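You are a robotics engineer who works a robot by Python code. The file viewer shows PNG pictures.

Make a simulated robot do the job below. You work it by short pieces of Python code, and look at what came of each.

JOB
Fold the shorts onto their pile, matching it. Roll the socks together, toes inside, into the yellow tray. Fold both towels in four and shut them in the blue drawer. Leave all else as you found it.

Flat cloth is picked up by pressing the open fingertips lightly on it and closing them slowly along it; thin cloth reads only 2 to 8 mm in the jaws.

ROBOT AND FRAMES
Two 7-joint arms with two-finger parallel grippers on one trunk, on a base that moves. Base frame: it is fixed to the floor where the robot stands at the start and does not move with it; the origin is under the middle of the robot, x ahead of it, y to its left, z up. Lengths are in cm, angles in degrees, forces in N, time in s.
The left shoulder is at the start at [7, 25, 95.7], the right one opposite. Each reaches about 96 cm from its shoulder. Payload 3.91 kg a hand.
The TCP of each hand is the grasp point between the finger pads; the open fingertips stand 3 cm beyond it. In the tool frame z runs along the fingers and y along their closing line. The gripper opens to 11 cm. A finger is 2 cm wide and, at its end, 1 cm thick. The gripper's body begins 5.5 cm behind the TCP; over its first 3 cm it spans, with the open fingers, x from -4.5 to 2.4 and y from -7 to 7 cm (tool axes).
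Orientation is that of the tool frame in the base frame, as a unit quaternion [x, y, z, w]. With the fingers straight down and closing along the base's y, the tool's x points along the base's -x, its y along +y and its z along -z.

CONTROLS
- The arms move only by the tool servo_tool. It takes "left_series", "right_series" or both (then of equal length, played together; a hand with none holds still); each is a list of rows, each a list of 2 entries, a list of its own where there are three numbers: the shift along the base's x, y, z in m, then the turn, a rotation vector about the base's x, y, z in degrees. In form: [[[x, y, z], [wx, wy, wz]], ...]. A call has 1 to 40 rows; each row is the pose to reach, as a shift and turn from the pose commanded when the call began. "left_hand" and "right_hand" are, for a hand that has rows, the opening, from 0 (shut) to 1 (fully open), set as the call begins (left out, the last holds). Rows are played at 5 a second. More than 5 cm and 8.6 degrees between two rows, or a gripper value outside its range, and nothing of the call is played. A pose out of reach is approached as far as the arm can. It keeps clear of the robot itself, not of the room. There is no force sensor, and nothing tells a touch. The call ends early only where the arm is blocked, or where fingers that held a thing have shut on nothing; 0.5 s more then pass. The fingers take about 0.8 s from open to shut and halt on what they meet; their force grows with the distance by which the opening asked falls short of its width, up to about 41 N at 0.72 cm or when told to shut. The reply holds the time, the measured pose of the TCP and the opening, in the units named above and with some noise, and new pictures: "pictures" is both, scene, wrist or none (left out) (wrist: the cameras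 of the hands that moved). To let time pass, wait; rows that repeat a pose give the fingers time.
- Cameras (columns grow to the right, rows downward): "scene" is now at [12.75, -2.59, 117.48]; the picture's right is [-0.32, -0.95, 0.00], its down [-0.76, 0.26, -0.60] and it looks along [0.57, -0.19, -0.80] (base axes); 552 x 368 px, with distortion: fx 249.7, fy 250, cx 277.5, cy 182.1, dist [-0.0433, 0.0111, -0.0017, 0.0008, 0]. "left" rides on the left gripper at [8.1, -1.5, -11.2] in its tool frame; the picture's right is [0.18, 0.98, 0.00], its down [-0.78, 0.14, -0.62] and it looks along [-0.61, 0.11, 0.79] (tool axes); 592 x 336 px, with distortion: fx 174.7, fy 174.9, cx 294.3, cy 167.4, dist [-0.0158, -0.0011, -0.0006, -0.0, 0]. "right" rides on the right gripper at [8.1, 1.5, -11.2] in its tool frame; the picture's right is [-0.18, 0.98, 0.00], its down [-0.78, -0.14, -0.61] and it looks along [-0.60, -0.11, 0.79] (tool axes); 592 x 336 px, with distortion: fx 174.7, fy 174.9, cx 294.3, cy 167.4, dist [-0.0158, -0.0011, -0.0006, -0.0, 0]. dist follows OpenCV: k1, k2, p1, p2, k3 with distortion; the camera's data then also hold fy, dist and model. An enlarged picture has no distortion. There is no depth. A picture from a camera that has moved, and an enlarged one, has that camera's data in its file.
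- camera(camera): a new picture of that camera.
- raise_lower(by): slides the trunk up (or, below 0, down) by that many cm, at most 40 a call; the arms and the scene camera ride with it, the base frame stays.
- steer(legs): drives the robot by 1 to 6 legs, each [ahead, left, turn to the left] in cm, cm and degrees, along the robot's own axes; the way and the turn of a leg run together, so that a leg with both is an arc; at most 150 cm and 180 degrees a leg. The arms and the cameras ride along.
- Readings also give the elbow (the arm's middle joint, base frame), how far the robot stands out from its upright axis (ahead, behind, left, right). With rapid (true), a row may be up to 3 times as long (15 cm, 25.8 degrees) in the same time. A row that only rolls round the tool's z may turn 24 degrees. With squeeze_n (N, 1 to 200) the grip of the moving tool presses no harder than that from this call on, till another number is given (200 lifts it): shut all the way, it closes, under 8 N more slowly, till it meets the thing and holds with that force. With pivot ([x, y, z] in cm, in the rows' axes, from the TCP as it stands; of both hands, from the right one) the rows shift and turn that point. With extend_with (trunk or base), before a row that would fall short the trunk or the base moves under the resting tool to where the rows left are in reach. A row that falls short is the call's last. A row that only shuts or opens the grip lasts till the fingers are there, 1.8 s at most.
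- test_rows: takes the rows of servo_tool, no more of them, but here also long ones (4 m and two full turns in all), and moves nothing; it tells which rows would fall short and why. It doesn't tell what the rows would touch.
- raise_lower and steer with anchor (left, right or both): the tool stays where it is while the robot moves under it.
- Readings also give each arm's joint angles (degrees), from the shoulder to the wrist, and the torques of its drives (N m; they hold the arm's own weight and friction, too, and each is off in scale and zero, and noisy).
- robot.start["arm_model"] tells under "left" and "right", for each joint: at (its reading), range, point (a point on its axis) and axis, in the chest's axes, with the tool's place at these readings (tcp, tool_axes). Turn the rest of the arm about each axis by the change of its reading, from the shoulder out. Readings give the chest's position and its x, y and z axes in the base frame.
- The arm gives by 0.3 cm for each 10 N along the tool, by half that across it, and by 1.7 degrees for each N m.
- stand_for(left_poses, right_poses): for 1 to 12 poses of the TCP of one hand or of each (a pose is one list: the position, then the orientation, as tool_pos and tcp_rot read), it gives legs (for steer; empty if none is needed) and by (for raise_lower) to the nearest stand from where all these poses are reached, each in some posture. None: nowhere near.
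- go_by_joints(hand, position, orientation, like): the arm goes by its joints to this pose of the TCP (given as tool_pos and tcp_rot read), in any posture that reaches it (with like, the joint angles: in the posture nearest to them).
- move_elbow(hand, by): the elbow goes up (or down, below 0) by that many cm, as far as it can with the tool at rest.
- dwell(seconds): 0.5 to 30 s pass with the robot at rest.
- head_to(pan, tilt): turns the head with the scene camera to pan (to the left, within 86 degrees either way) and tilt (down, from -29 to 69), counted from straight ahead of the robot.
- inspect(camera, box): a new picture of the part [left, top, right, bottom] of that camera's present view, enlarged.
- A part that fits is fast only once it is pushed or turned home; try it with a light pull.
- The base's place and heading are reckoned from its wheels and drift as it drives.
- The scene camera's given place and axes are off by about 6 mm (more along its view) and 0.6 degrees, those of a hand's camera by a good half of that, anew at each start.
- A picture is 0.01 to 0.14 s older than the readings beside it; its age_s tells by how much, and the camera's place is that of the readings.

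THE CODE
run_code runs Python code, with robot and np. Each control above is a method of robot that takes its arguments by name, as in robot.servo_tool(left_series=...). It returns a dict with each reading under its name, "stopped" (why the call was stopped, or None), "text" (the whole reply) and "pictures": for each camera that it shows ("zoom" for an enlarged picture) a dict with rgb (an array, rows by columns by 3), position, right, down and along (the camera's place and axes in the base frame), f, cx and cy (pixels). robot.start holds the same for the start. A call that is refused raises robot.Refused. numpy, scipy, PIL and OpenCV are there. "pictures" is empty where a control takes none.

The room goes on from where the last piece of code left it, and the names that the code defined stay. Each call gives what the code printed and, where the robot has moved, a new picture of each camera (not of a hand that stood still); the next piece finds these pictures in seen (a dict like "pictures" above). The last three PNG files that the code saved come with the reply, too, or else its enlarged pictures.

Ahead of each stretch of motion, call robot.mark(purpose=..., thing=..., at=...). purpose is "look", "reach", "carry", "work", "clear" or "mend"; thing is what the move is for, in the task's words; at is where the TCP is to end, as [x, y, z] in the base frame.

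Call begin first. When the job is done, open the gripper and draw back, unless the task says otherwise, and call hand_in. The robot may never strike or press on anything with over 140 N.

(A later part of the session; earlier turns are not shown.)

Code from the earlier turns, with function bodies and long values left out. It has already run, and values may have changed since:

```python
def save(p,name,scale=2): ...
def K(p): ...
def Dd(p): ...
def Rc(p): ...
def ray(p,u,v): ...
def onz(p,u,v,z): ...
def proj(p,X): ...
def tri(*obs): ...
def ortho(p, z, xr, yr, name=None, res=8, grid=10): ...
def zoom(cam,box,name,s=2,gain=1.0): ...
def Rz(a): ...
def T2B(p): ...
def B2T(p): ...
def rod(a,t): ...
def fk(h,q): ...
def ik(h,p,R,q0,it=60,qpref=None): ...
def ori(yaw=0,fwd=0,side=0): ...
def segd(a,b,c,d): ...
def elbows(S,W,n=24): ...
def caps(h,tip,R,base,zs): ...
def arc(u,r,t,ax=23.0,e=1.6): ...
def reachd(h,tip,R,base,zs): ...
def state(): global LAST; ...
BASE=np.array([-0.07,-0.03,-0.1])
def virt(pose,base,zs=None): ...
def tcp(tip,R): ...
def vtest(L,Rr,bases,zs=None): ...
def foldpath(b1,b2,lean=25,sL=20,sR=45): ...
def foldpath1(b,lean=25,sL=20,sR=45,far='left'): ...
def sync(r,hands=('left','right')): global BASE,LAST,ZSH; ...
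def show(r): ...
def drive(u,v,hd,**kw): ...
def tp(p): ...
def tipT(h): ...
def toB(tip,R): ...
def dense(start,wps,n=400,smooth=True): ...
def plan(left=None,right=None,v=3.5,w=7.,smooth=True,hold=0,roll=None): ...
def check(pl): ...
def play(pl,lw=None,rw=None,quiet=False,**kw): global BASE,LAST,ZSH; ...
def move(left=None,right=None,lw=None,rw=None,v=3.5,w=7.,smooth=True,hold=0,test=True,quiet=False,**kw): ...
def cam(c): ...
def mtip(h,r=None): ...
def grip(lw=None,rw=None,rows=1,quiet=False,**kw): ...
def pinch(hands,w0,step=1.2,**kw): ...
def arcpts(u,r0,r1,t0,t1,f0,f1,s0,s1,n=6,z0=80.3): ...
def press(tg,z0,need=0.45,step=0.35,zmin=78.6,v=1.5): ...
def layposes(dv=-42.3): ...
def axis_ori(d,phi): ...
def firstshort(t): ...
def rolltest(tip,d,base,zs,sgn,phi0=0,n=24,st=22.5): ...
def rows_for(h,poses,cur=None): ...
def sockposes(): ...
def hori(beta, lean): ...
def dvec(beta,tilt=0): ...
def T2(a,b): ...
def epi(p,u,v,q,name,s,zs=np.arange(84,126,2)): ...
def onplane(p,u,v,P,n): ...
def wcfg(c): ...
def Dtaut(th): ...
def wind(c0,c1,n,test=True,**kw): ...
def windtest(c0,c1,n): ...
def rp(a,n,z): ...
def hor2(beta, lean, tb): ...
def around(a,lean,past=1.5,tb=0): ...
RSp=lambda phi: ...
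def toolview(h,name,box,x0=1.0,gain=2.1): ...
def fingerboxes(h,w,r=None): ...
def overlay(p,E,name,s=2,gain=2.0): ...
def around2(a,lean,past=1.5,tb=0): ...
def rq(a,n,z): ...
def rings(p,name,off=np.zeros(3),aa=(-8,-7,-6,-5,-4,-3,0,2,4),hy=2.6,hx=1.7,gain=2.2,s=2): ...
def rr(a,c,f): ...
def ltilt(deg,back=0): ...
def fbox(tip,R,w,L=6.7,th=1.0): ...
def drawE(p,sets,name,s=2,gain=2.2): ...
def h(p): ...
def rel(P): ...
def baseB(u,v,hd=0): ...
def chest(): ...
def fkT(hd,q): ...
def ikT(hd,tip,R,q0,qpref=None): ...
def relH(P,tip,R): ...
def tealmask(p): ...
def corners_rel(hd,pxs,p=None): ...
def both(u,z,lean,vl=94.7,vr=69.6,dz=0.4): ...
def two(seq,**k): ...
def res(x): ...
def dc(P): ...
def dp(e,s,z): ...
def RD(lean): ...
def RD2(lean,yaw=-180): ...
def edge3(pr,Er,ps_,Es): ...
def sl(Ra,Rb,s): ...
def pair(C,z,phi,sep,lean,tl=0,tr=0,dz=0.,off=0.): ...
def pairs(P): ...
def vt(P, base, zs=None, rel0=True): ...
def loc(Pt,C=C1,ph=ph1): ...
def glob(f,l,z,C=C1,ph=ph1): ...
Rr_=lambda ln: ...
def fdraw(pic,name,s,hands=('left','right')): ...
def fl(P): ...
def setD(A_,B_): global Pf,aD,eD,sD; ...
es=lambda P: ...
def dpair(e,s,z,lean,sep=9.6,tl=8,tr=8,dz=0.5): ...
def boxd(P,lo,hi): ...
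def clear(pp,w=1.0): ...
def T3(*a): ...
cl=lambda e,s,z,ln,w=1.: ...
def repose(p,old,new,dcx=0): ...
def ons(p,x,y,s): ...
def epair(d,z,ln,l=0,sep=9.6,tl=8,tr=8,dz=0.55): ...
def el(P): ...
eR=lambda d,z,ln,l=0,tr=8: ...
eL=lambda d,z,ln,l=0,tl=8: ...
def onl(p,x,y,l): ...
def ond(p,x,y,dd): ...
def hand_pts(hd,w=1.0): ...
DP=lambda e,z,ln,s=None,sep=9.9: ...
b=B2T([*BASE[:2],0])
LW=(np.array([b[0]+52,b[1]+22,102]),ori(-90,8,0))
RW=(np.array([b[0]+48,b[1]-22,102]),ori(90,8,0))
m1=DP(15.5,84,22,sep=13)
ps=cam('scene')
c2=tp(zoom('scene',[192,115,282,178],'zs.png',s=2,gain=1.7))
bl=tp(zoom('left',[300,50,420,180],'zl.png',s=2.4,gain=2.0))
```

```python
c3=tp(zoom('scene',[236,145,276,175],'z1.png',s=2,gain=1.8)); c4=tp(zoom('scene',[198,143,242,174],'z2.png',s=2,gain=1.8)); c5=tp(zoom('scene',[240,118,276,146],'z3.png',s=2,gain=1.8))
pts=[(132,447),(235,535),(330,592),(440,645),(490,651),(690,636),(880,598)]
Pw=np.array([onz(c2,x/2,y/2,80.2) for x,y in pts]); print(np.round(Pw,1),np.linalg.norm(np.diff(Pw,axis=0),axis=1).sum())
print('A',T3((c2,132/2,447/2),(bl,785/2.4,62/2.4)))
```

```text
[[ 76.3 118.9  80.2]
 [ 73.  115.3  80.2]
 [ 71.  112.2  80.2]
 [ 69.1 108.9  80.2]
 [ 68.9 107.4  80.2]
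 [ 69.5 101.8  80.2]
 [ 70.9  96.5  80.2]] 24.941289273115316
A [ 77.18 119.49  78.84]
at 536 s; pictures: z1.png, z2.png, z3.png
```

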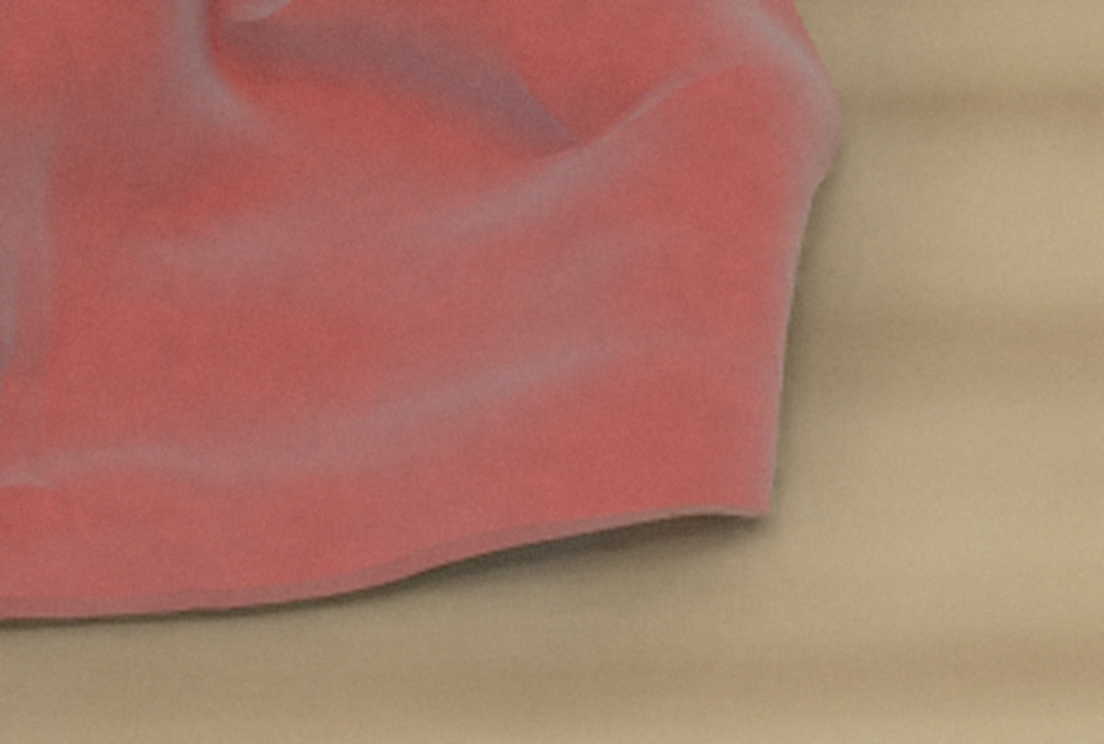

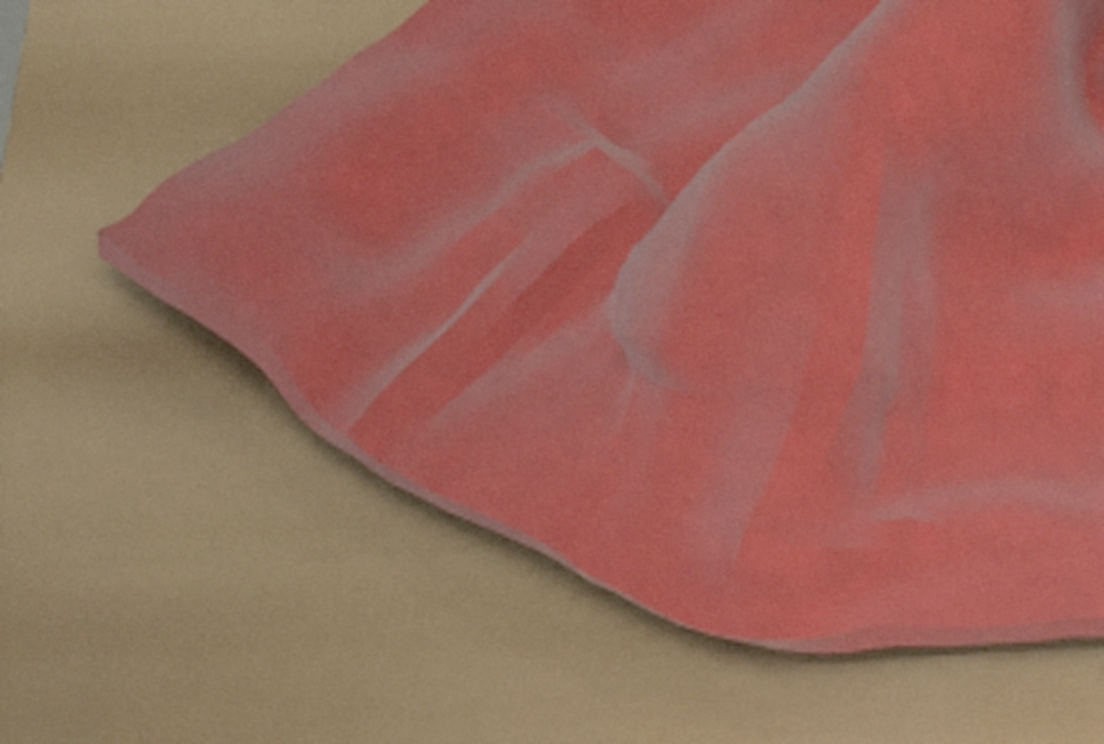

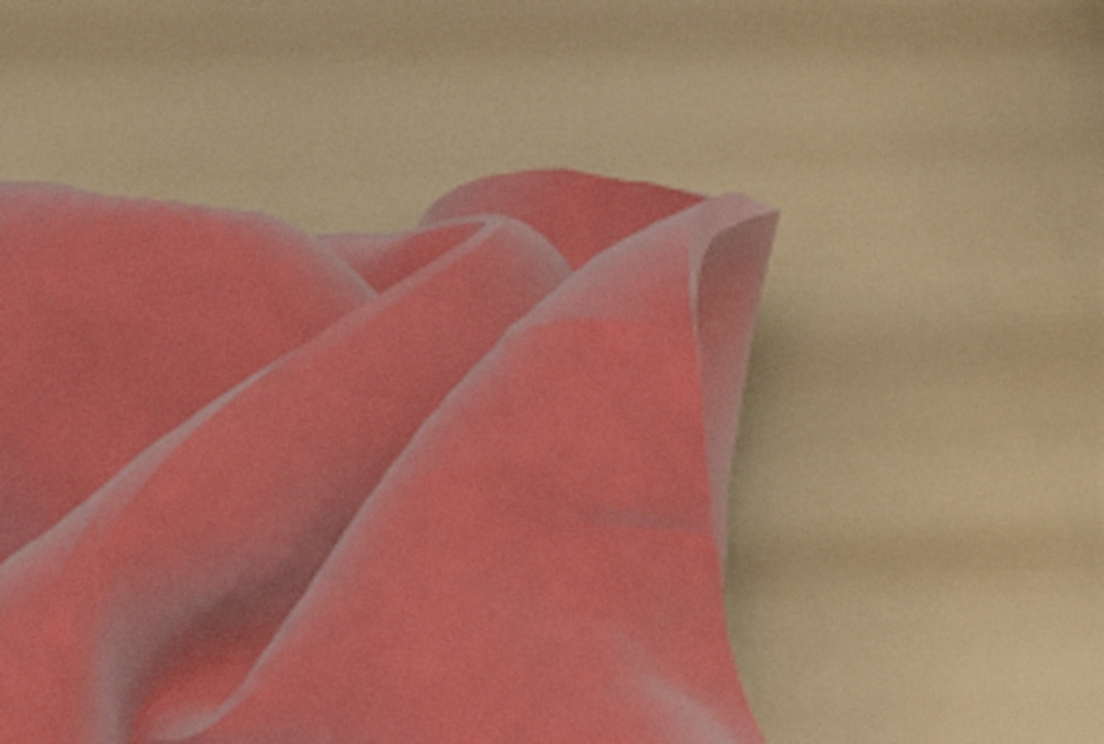

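```python
A=np.array([76.5,119.0]); B=np.array([70.9,96.5]); phA,phB=-43,10
fA,lA=Rz(phA).apply([[1,0,0],[0,1,0]])[:,:2]; fB,lB=Rz(phB).apply([[1,0,0],[0,1,0]])[:,:2]
gA=A+2.1*fA-1.7*lA+[0,0.55]; gB=B+2.1*fB+1.7*lB+[0,-0.15]
RA=Rz(phA)*ori(-90); RB=Rz(phB)*ori(90); print(gA,gB)
robot.mark(purpose="reach",thing="red towel",at=list(T2B([*gA,80.5])))
r=move(left=[([*(gA-[2,0]),92],RA),([*gA,83.0],RA)],right=[([*(gB-[4,4]),93],RB),([*gB,82.6],RB)],lw=3.6,rw=3.6,v=4,w=8)
bl=tp(zoom('left',[215,75,375,195],'zl.png',s=1.8,gain=1.8)); ar=tp(zoom('right',[215,75,375,195],'zr.png',s=1.8,gain=1.5)); c2=tp(zoom('scene',[182,105,302,185],'zs.png',s=2,gain=1.6)); fdraw(c2,'zs.png',2)
```

```text
[ 76.88 116.87] [72.67 98.39]
t 539.4 stop=None base(T) [ 7.22 91.4 ] hd 0.7 zs 125.2
 left tip(T) [ 76.88 116.91  82.98] err [ 0.01  0.05 -0.02] 0.3deg w 3.48 q [74, 33, -94, 69, 82, -74, -95]
 right tip(T) [72.69 98.41 82.58] err [ 0.01  0.04 -0.02] 0.3deg w 3.52 q [76, 1, -100, 58, 83, -74, -39]
at 539 s; pictures: scene, right, left, zl.png, zr.png, zs.png
```

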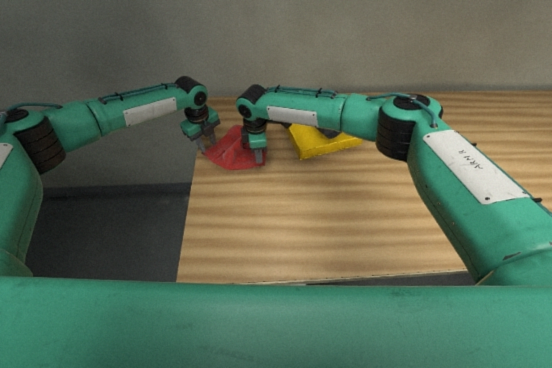

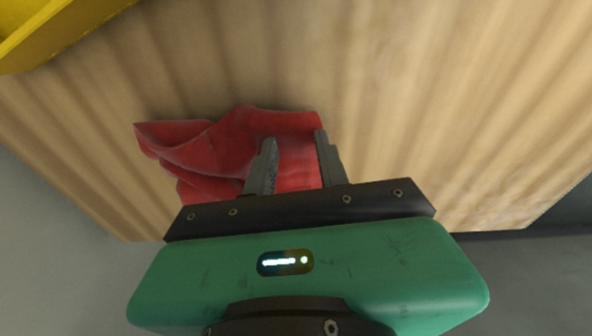

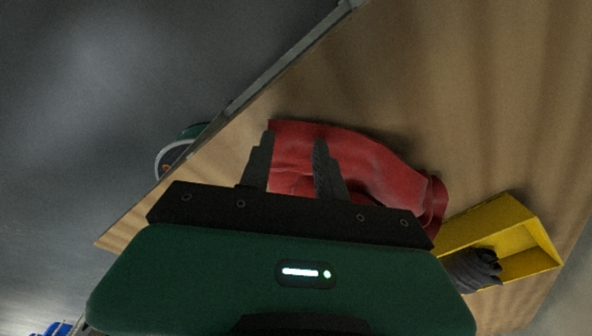

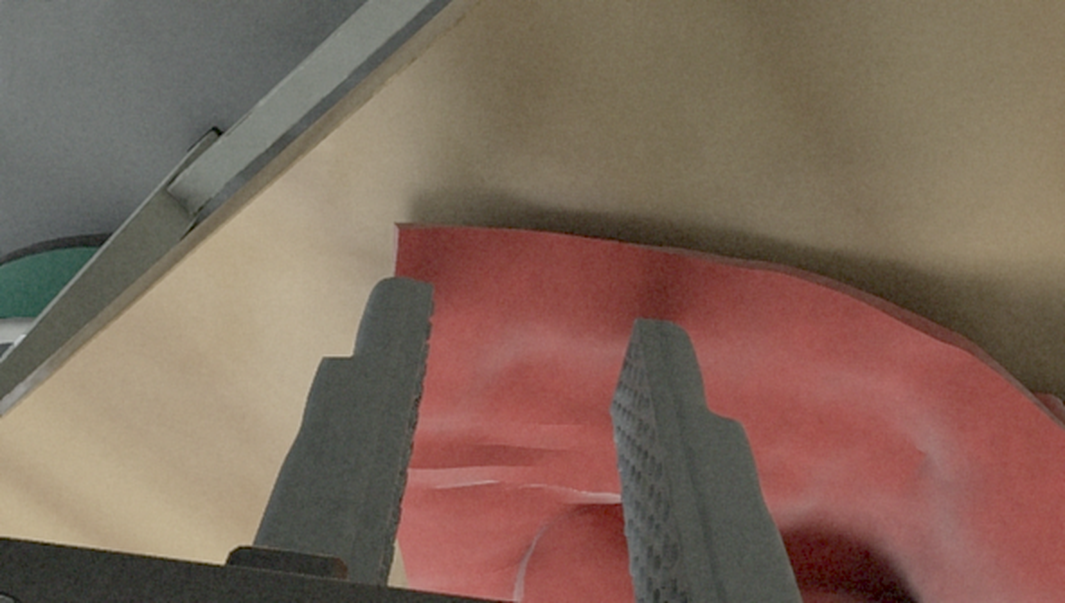

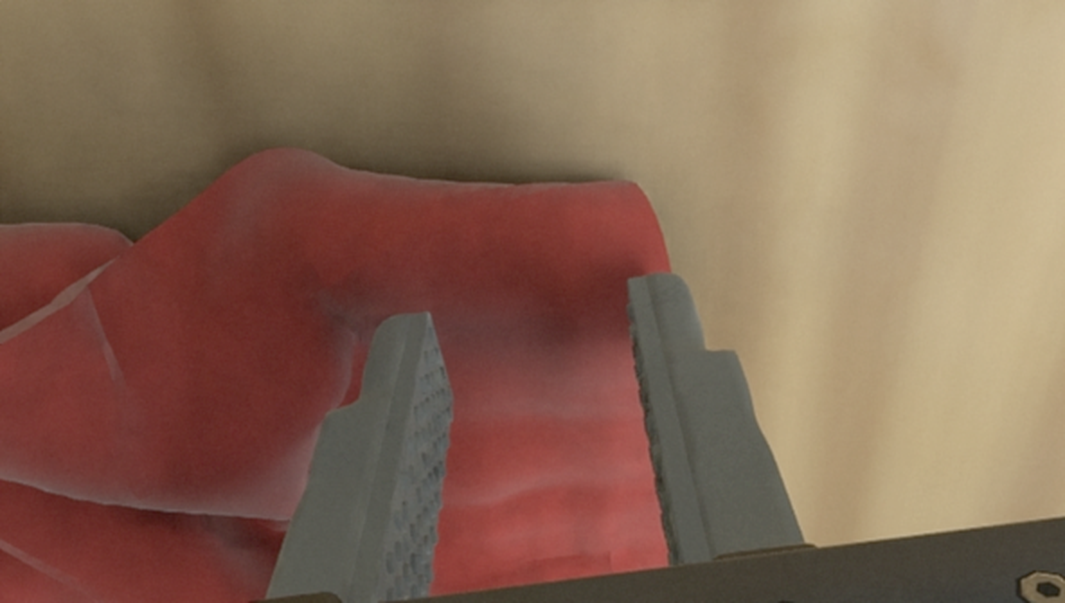

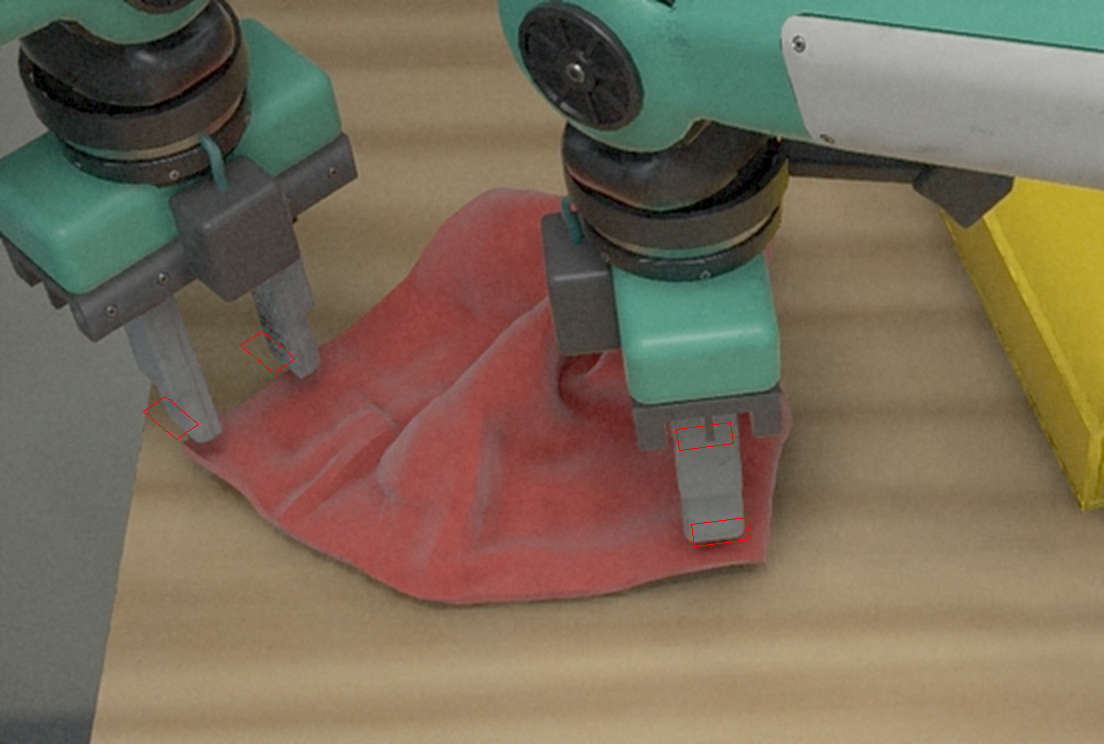

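```python
k=1/1.8
print('A',T3((bl,397*k,224*k),(c2,183/2,447/2)),'B',T3((ar,638*k,184*k),(c2,767/2,563/2)))
a3=tp(zoom('right',[275,92,335,137],'zr.png',s=2,gain=1.8)); a4=tp(zoom('right',[125,92,265,182],'zr0.png',s=2,gain=1.8)); b3=tp(zoom('left',[345,120,465,250],'zl.png',s=2,gain=2.1))
```

```text
A [ 75.6  119.07  80.61] B [70.65 96.32 80.42]
at 539 s; pictures: zr.png, zr0.png, zl.png
```

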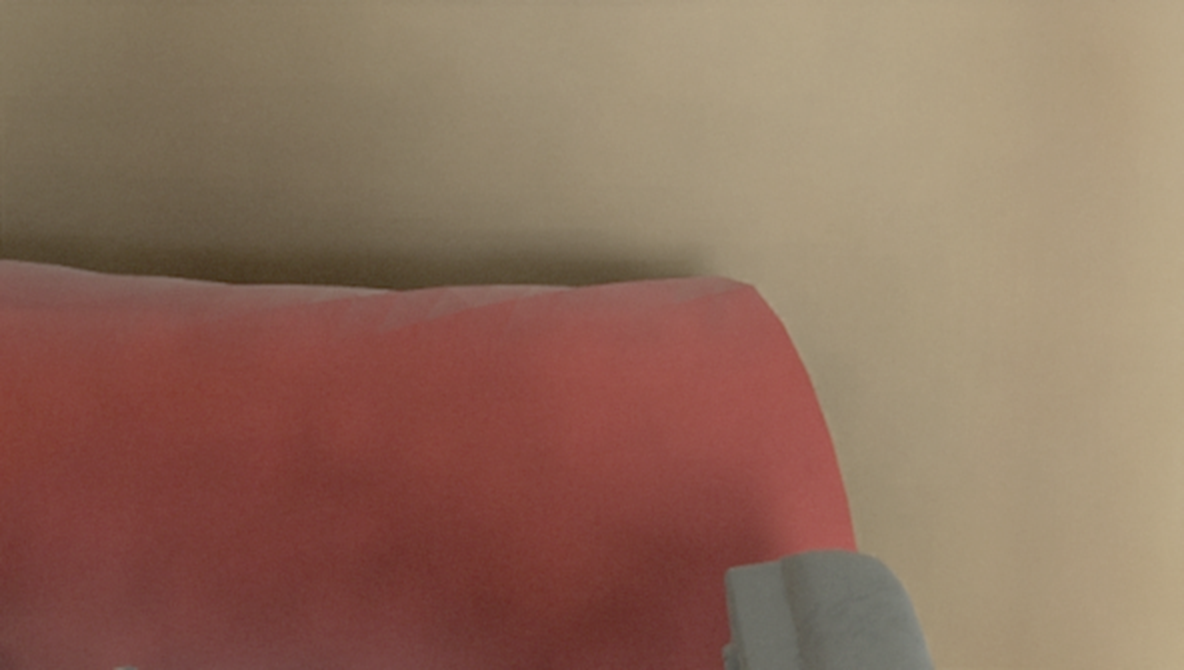

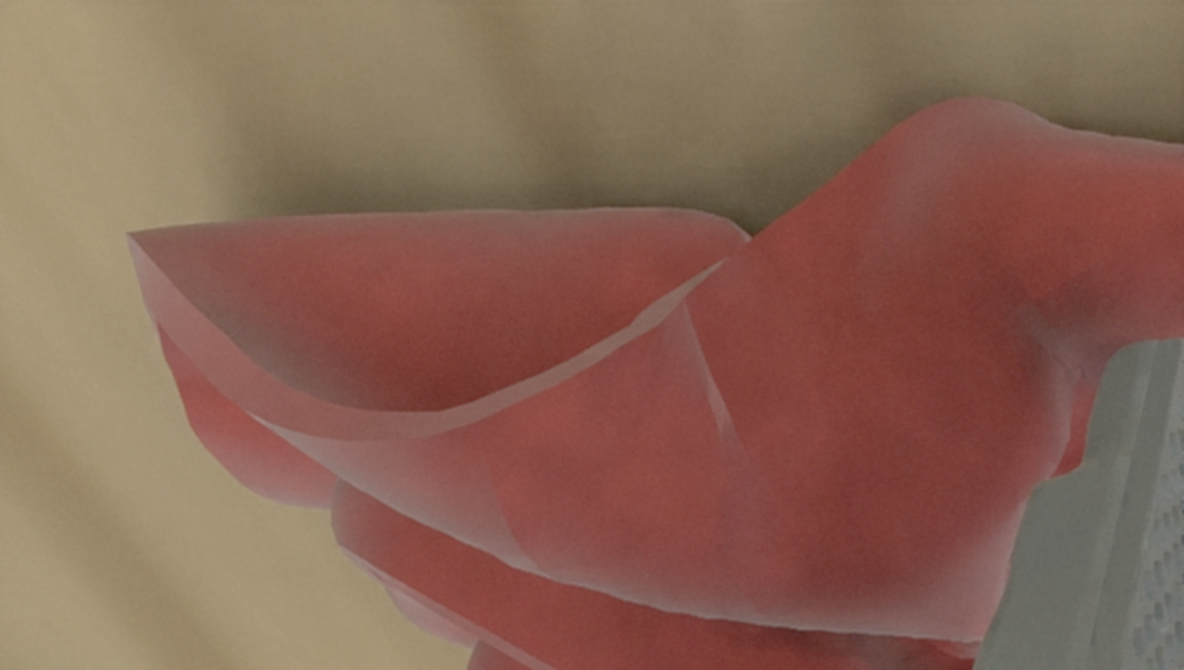

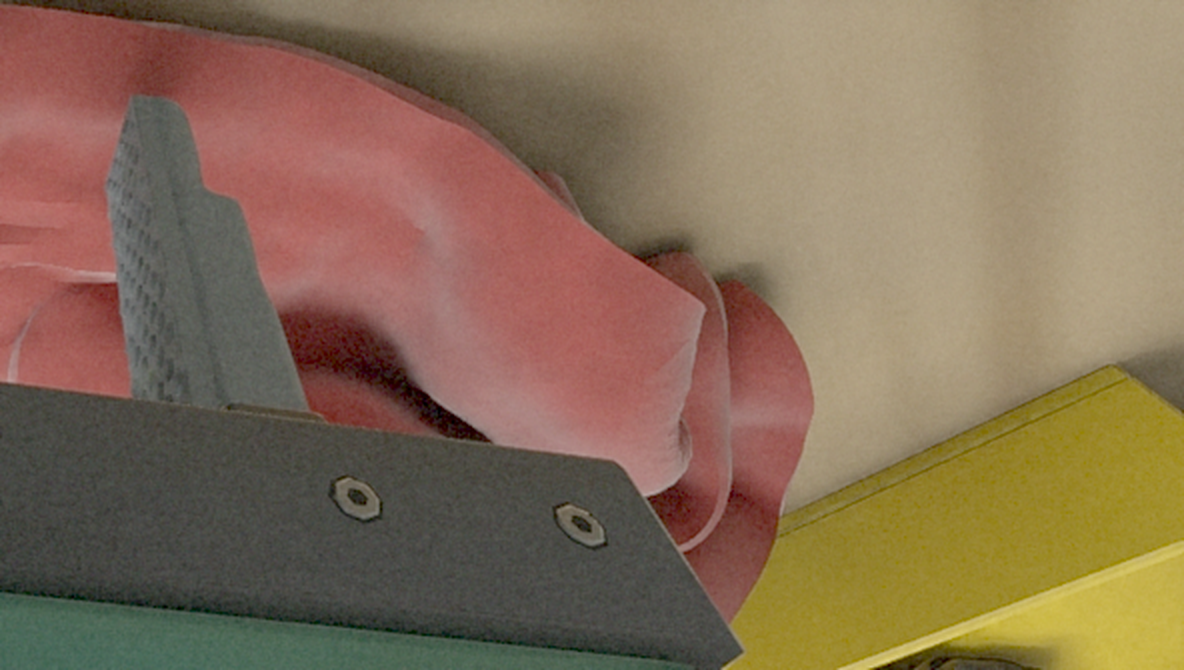

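```python
ps=cam('scene'); E1,E2=onz(ps,330,280.5,79.6),onz(ps,540,264.5,79.6); print(E1,E2)
for base in [(-5,88,3),(-8,88,3),(-10,88,3)]:
    u0=34.7; v0=90
    print(base)
    print(' spread',vt([pair((u0+d,v0),z,3,22,ln) for d,z,ln in [(-5,112,-5),(-5,100,-10),(5,90,-10),(20,84,-10),(28,82,-10)]],base)[:200])
    print(' mid',vt([pair((u0+d,v0),z,3,25,ln) for d,z,ln in [(17,80.3,0),(17,96,0)]]+[pair((57,v0),z,38,25,ln,off=o) for o,z,ln in [(9,95,4),(2,88,30),(-6,82.3,55)]],base)[:200])
    print(' 2nd',vt([pair((56,v0),z,-52,9.6,0,8,8) for z in (90,80.3,96)]+[pair((u0+d,v0),z,3,9.6,ln,8,8) for d,z,ln in [(-7,90,-10),(-3.5,83.6,-22),(9.5,81.8,-33)]],base)[:200])
    print(' edge',vt([pair((u0+d,v0),z,3,9.6,ln,8,8) for d,z,ln in [(3,90,0),(-6,86,50),(-7.5,79.5,80),(2,79,80),(-2.5,88,70),(-3,94,58)]],base)[:200])
```

```text
[34.49 78.47 79.6 ] [38.4  20.51 79.6 ]
(-5, 88, 3)
 spread every row is in reach
 mid every row is in reach
 2nd every row is in reach
 edge left hand would fall short: row 6 (row 6: the arm would meet the robot's body; short by 2.7 cm and 5.0 degrees; the last pose is in reach with the trunk moved by 5.0 cm; with extend_with the robot loo
(-8, 88, 3)
 spread every row is in reach
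 mid every row is in reach
 2nd every row is in reach
 edge every row is in reach
(-10, 88, 3)
 spread every row is in reach
 mid every row is in reach
 2nd every row is in reach
 edge every row is in reach
at 539 s; pictures: scene
```

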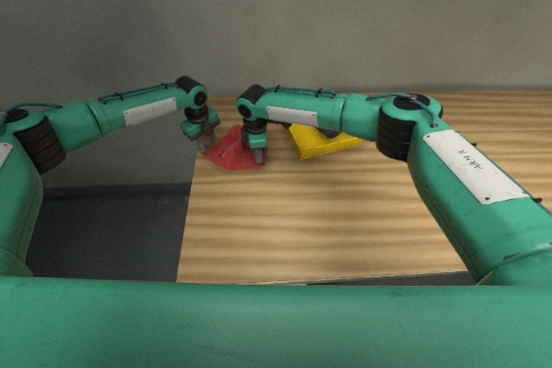

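```python
for z in (80.4,81.0):
    Pa=onz(bl,397*k,224*k,z); d=Pa[:2]-mtip('left')[:2]; print(z,'A rel',round(d@fA,2),round(d@lA,2))
for z in (80.0,80.6):
    Pb=onz(ar,638*k,184*k,z); Pe=onz(ar,668*k,270*k,z); d=Pb[:2]-mtip('right')[:2]; d2=Pe[:2]-mtip('right')[:2]; print(z,'B rel',round(d@fB,2),round(d@lB,2),round(d2@fB,2),round(d2@lB,2))
```

```text
80.4 A rel -2.85 0.76
81.0 A rel -2.8 1.03
80.0 B rel -2.46 -1.7 -2.88 0.21
80.6 B rel -2.43 -1.92 -2.83 -0.09
at 539 s; pictures: none, as the robot has not moved
```

```python
gA2=gA-0.7*lA-0.25*fA; gB2=gB-0.2*fB+0.15*lB
r=press({'left':(*gA2,RA),'right':(*gB2,RB)},{'left':80.2,'right':79.9})
r=grip(lw=0,rw=0,squeeze_n=7.5,quiet=True); print(r['left_gripper_width'],r['right_gripper_width'])
r=grip(lw=0,rw=0,squeeze_n=25,rows=2)
bl=tp(zoom('left',[235,85,355,175],'zl.png',s=1.6,gain=1.8)); ar=tp(zoom('right',[235,85,355,175],'zr.png',s=1.6,gain=1.5))
```

```text
left cmd 80.20 at 80.60 lag 0.40 [20.07, -0.27, 5.92, 1.34]
right cmd 79.90 at 80.07 lag 0.17 [26.23, -0.21, 6.24, 0.97]
left cmd 80.03 at 80.58 lag 0.55 [18.34, -0.68, 4.79, 1.46]
right cmd 79.55 at 79.98 lag 0.43 [23.6, -1.05, 4.88, 0.71]
right cmd 79.41 at 79.96 lag 0.55 [21.27, -0.79, 4.41, 0.4]
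0.72 1.36
t 544.0 stop=None base(T) [ 7.22 91.4 ] hd 0.7 zs 125.2
 left tip(T) [ 76.24 116.39  80.6 ] err [ 0.01 -0.12  0.57] 0.6deg w 0.44 q [72, 32, -94, 68, 81, -72, -95]
 right tip(T) [72.5  98.59 79.98] err [0.03 0.11 0.57] 0.5deg w 0.76 q [74, -1, -102, 55, 83, -72, -40]
at 544 s; pictures: scene, right, left, zl.png, zr.png
```

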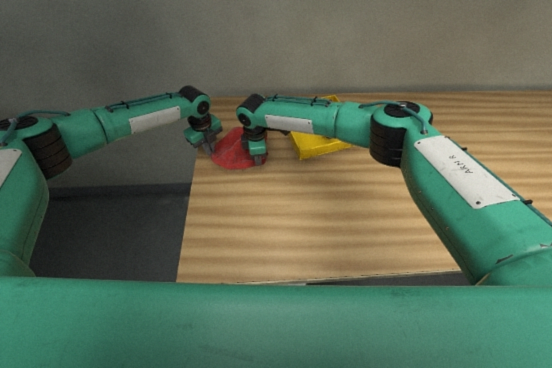

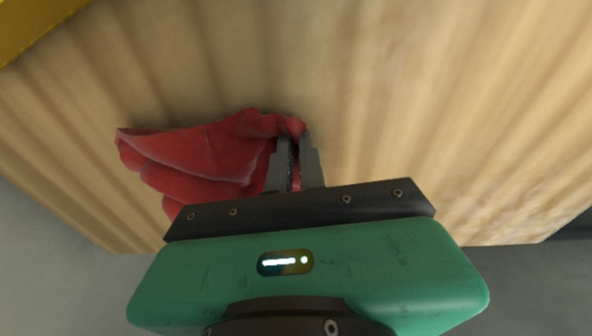

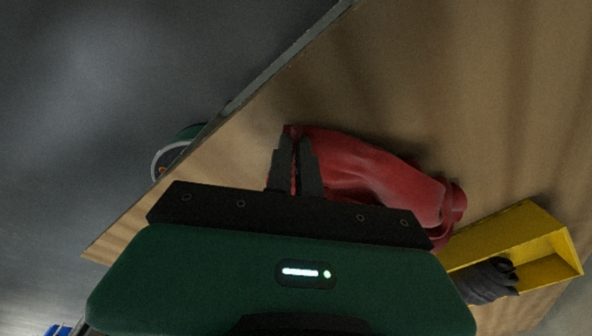

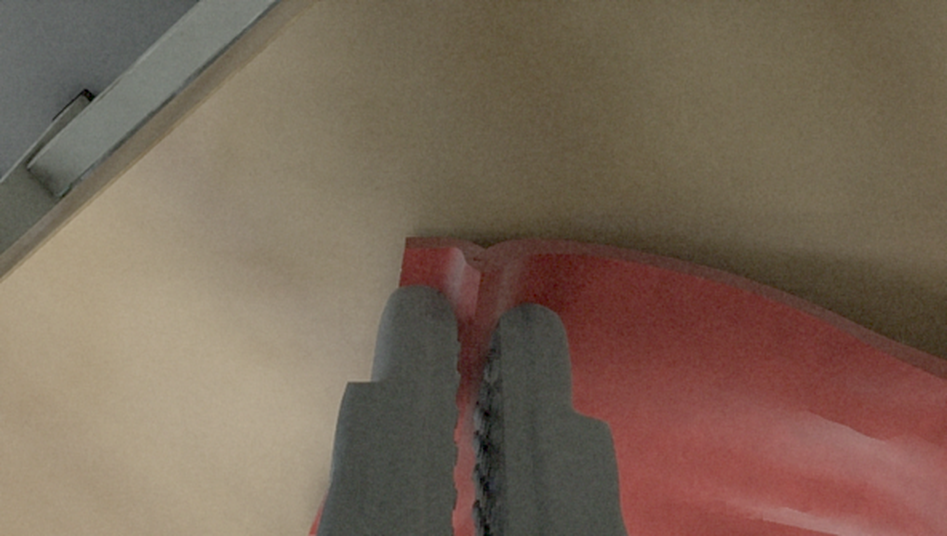

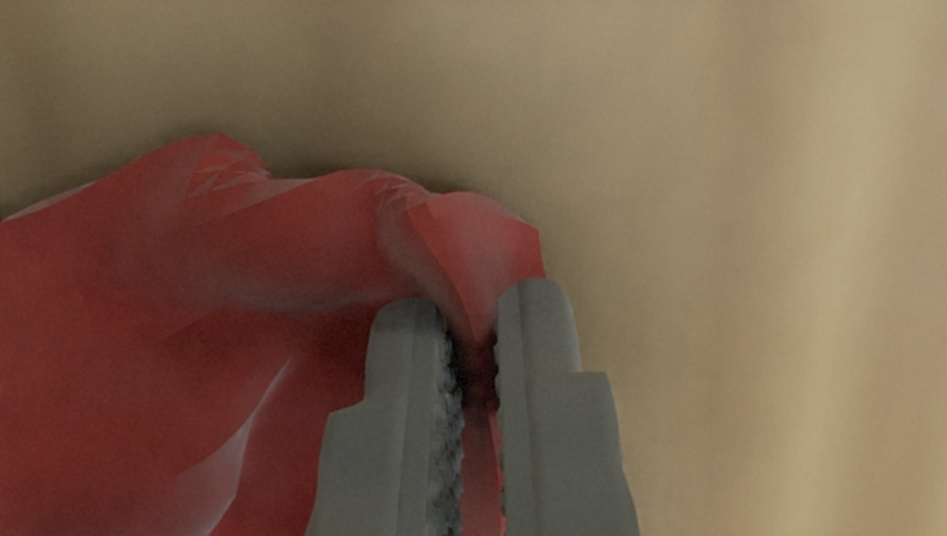

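```python
robot.mark(purpose="work",thing="red towel",at=list(T2B([52,97,113])))
w1=((np.array([73,116.3,88.5]),Rz(-28)*ori(-90)),(np.array([70.5,97.2,88]),Rz(6)*ori(90)))
P=[w1,pair((66,106),102,0,20.2,2,dz=0.5),pair((52,98),113,3.5,20.4,4,dz=0.5)]
r=move(**pairs(P),v=3.5,w=7)
c2=tp(zoom('scene',[160,40,340,220],'zs.png',s=2,gain=1.5)); bl=tp(zoom('left',[195,25,395,205],'zl.png',s=1.6,gain=1.8)); ar=tp(zoom('right',[195,25,395,205],'zr.png',s=1.6,gain=1.5))
```

```text
t 547.4 stop=None base(T) [ 7.22 91.4 ] hd 0.7 zs 125.2
 left tip(T) [ 51.3  108.13 113.5 ] err [-0.07 -0.05 -0.  ] 0.2deg w 0.44 q [98, 45, -81, 127, 100, -98, -4]
 right tip(T) [ 52.64  87.78 113.01] err [ 0.02 -0.04  0.01] 0.3deg w 0.60 q [102, 27, -87, 118, 100, -92, -2]
at 548 s; pictures: scene, right, left, zs.png, zl.png, zr.png
```

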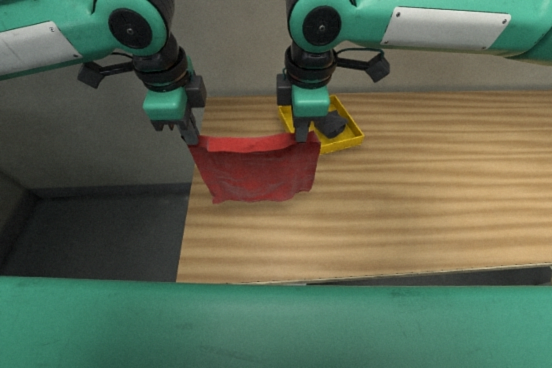

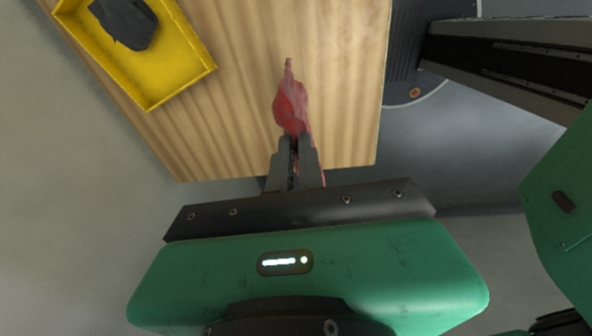

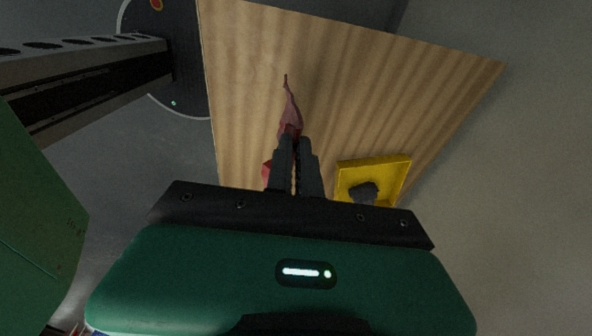

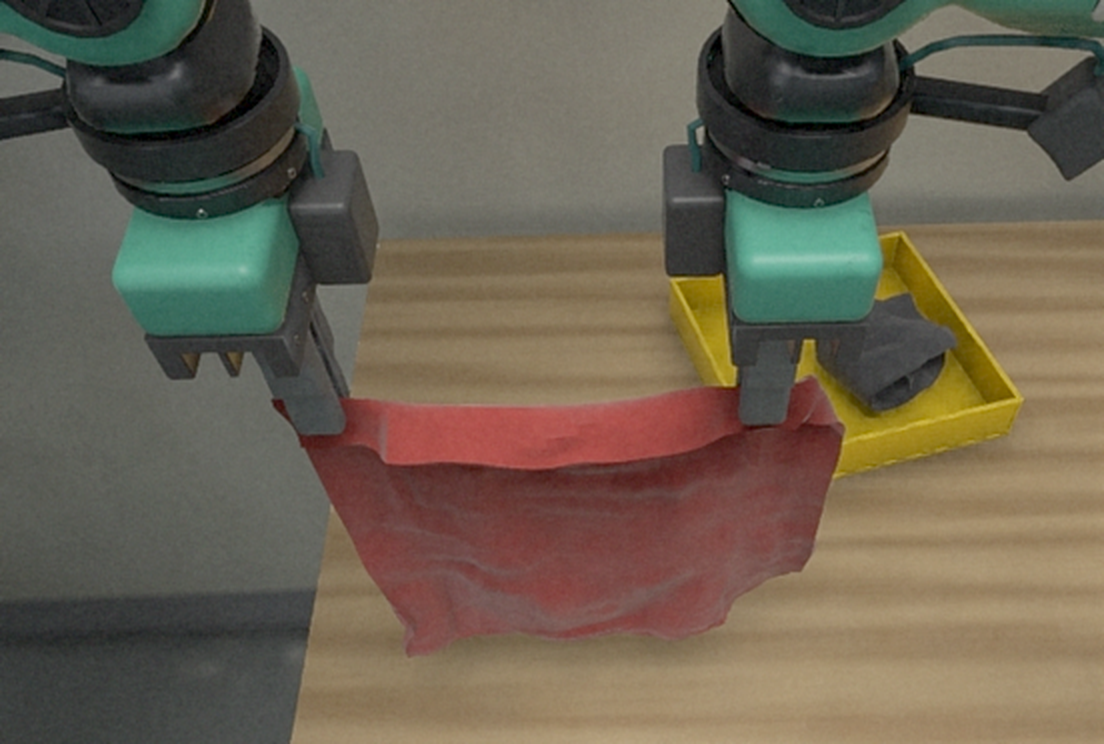

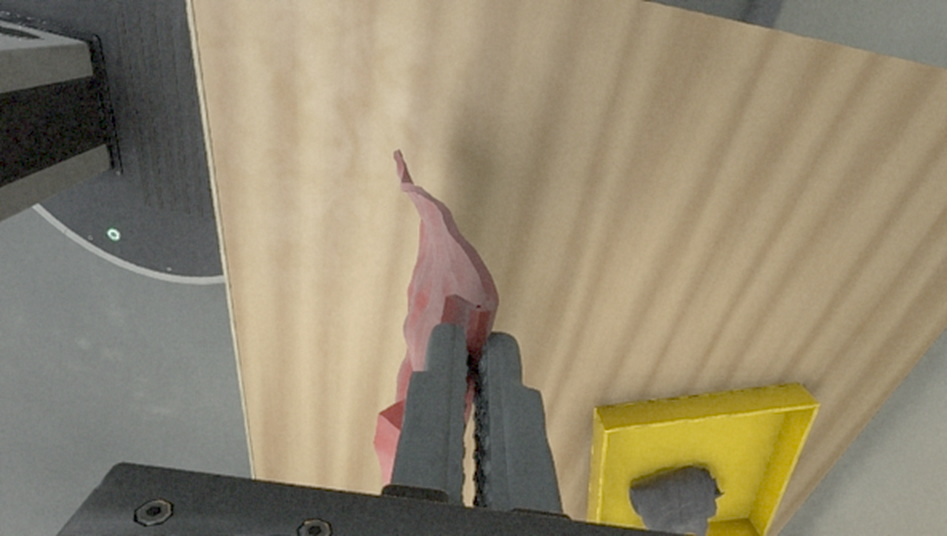

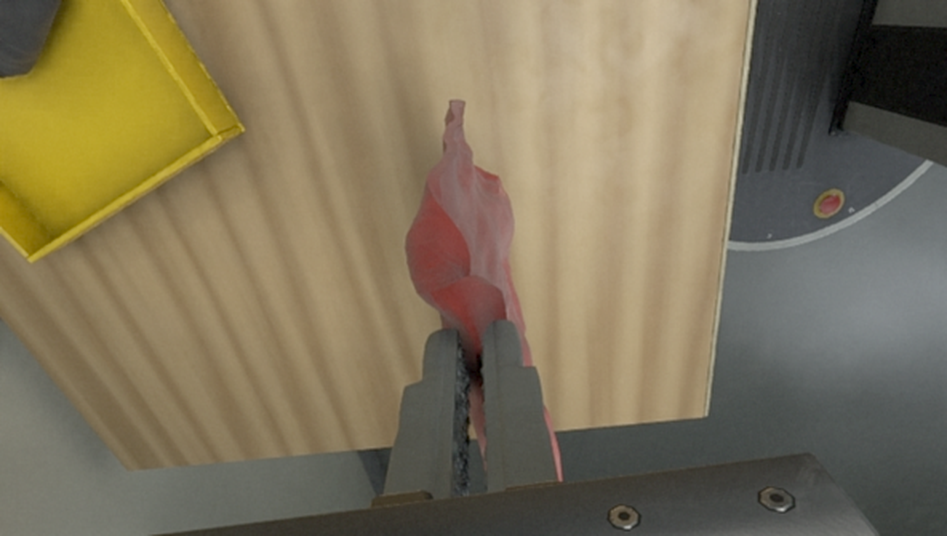

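```python
k=1/1.6
cL_=T3((c2,408/2,655/2),(bl,398*k,152*k)); cR_=T3((c2,803/2,570/2),(ar,457*k,100*k)); print(cL_,cR_,np.linalg.norm(cL_-cR_))
robot.mark(purpose="carry",thing="red towel",at=list(T2B([36,95,113])))
r=drive(-9,90,3.5)
ps=cam('scene'); ortho(ps,79.6,(25,85),(45,130),'o.png',res=11,grid=5)
```

```text
[ 48.89 108.51  94.36] [54.14 83.36 96.93] 25.820338882361717
t 550.2 stop=None base(T) [-9.27 90.24] hd 3.3 zs 125.2
 left tip(T) [ 34.   109.18 113.51] err [0. 0. 0.] 0.0deg w 0.44 q [98, 45, -81, 127, 100, -98, -4]
 right tip(T) [ 36.35  88.87 113.  ] err [0. 0. 0.] 0.0deg w 0.60 q [102, 27, -87, 118, 100, -92, -2]
at 550 s; pictures: scene, right, left, o.png
```

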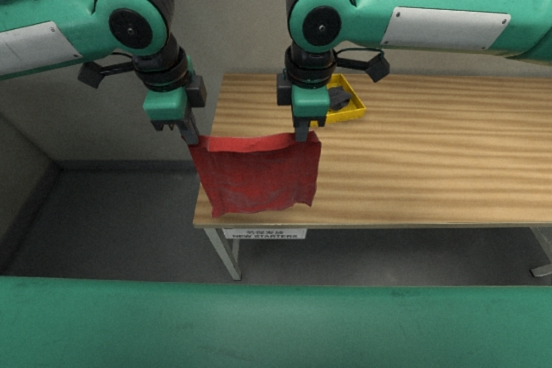

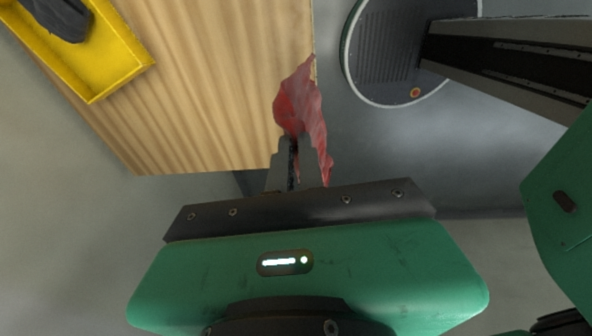

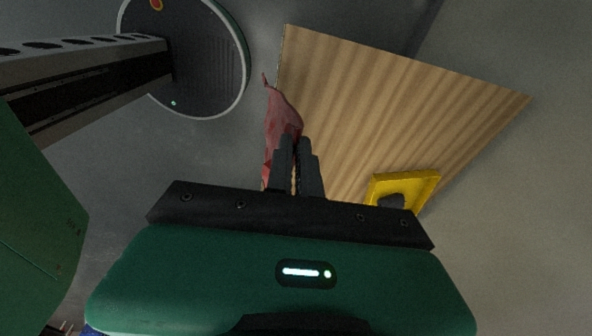

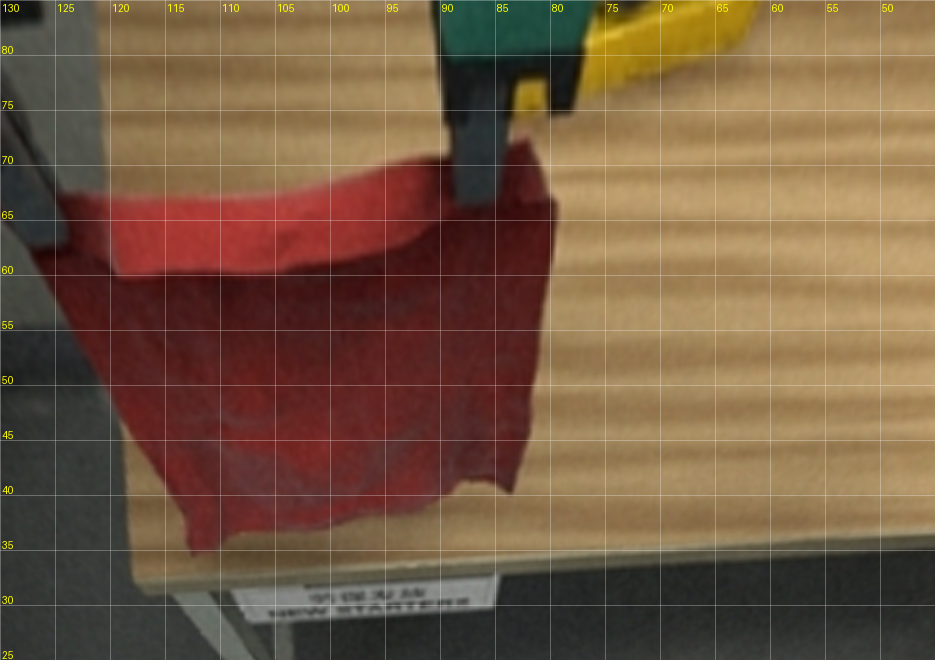

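```python
c3=tp(zoom('scene',[278,118,332,172],'z1.png',s=2.4,gain=1.9)); c2=tp(zoom('scene',[180,115,335,225],'zs.png',s=2,gain=1.9)); ar=tp(zoom('right',[245,45,345,155],'zr.png',s=2.2,gain=1.5))
```

```text
at 553 s; pictures: z1.png, zs.png, zr.png
```

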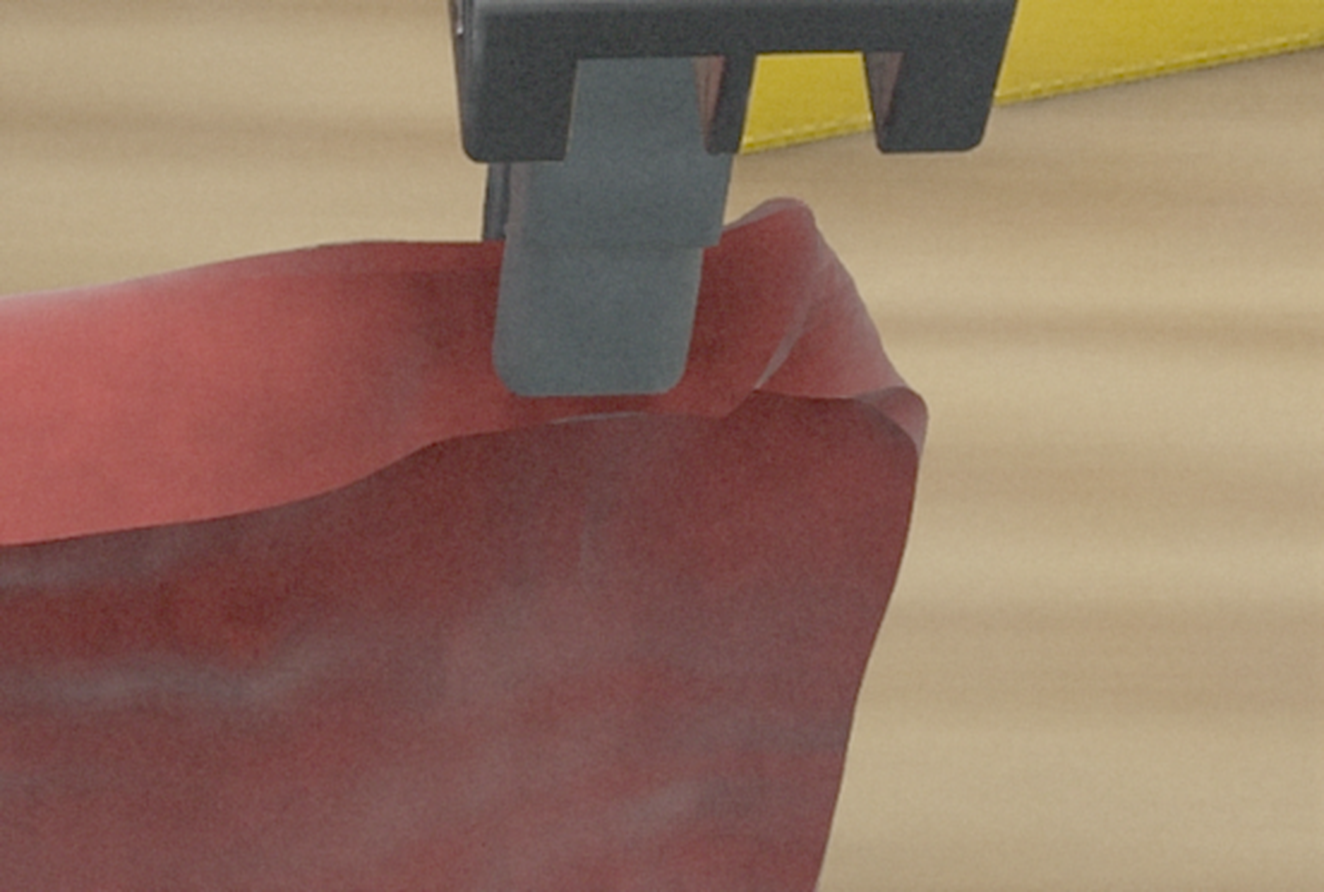

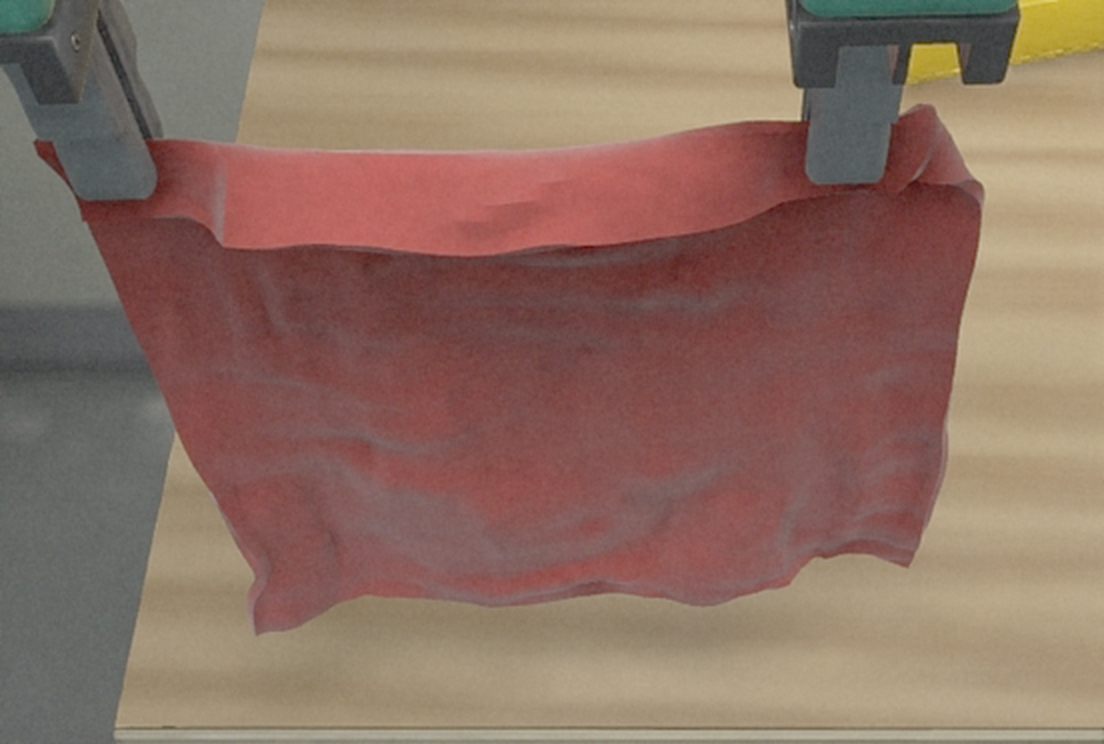

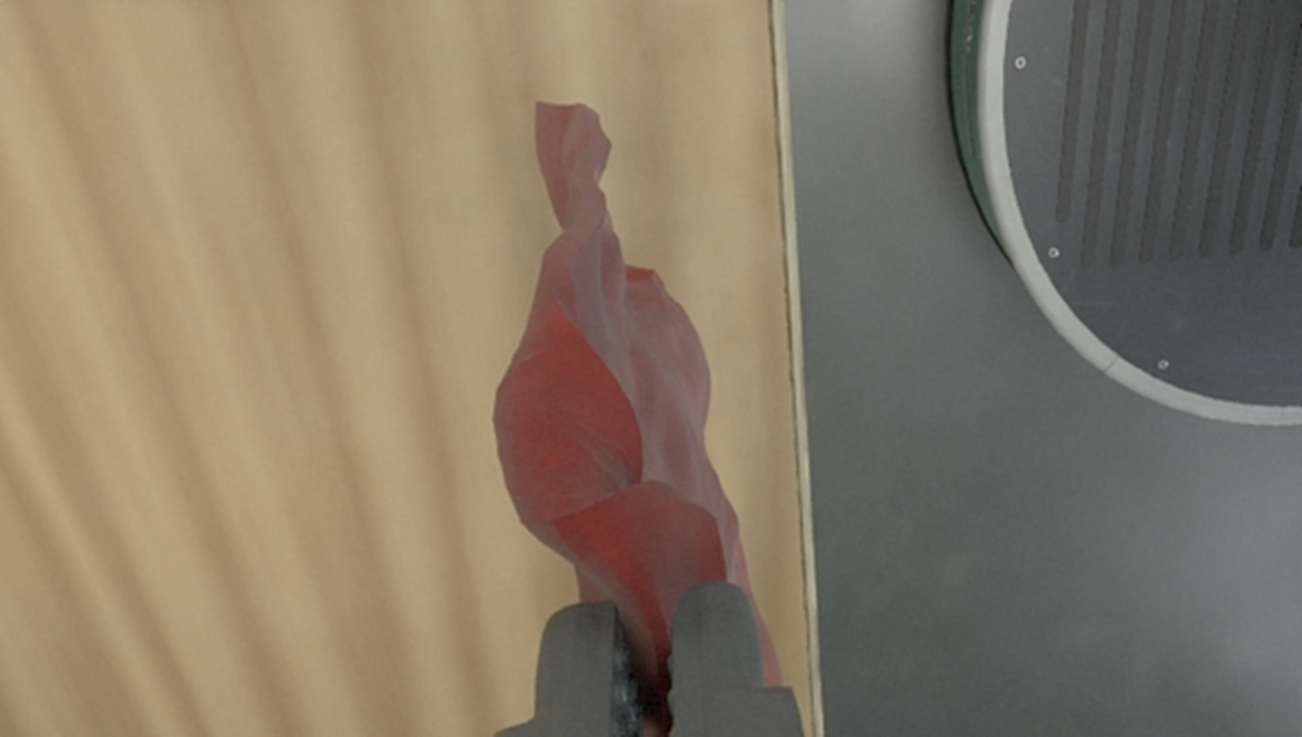

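```python
print(T3((c2,908/2,566/2),(ar,537/2.2,101/2.2)))
E0=np.array([33.95,90.]); phE=3.4
S=[(-3,108,0,3),(-5,97,-8,-1),(-2,92,-12,-2),(8,87.5,-20,-2),(17,84,-27,-2),(22.5,82.6,-28,-2)]
P=[epair(d,z,ln,l,20.4,0,0) for d,z,ln,l in S]
print(check(plan(**pairs(P),v=3,w=7)))
```

```text
[41.27 84.69 82.9 ]
every row is in reach
at 555 s; pictures: scene
```

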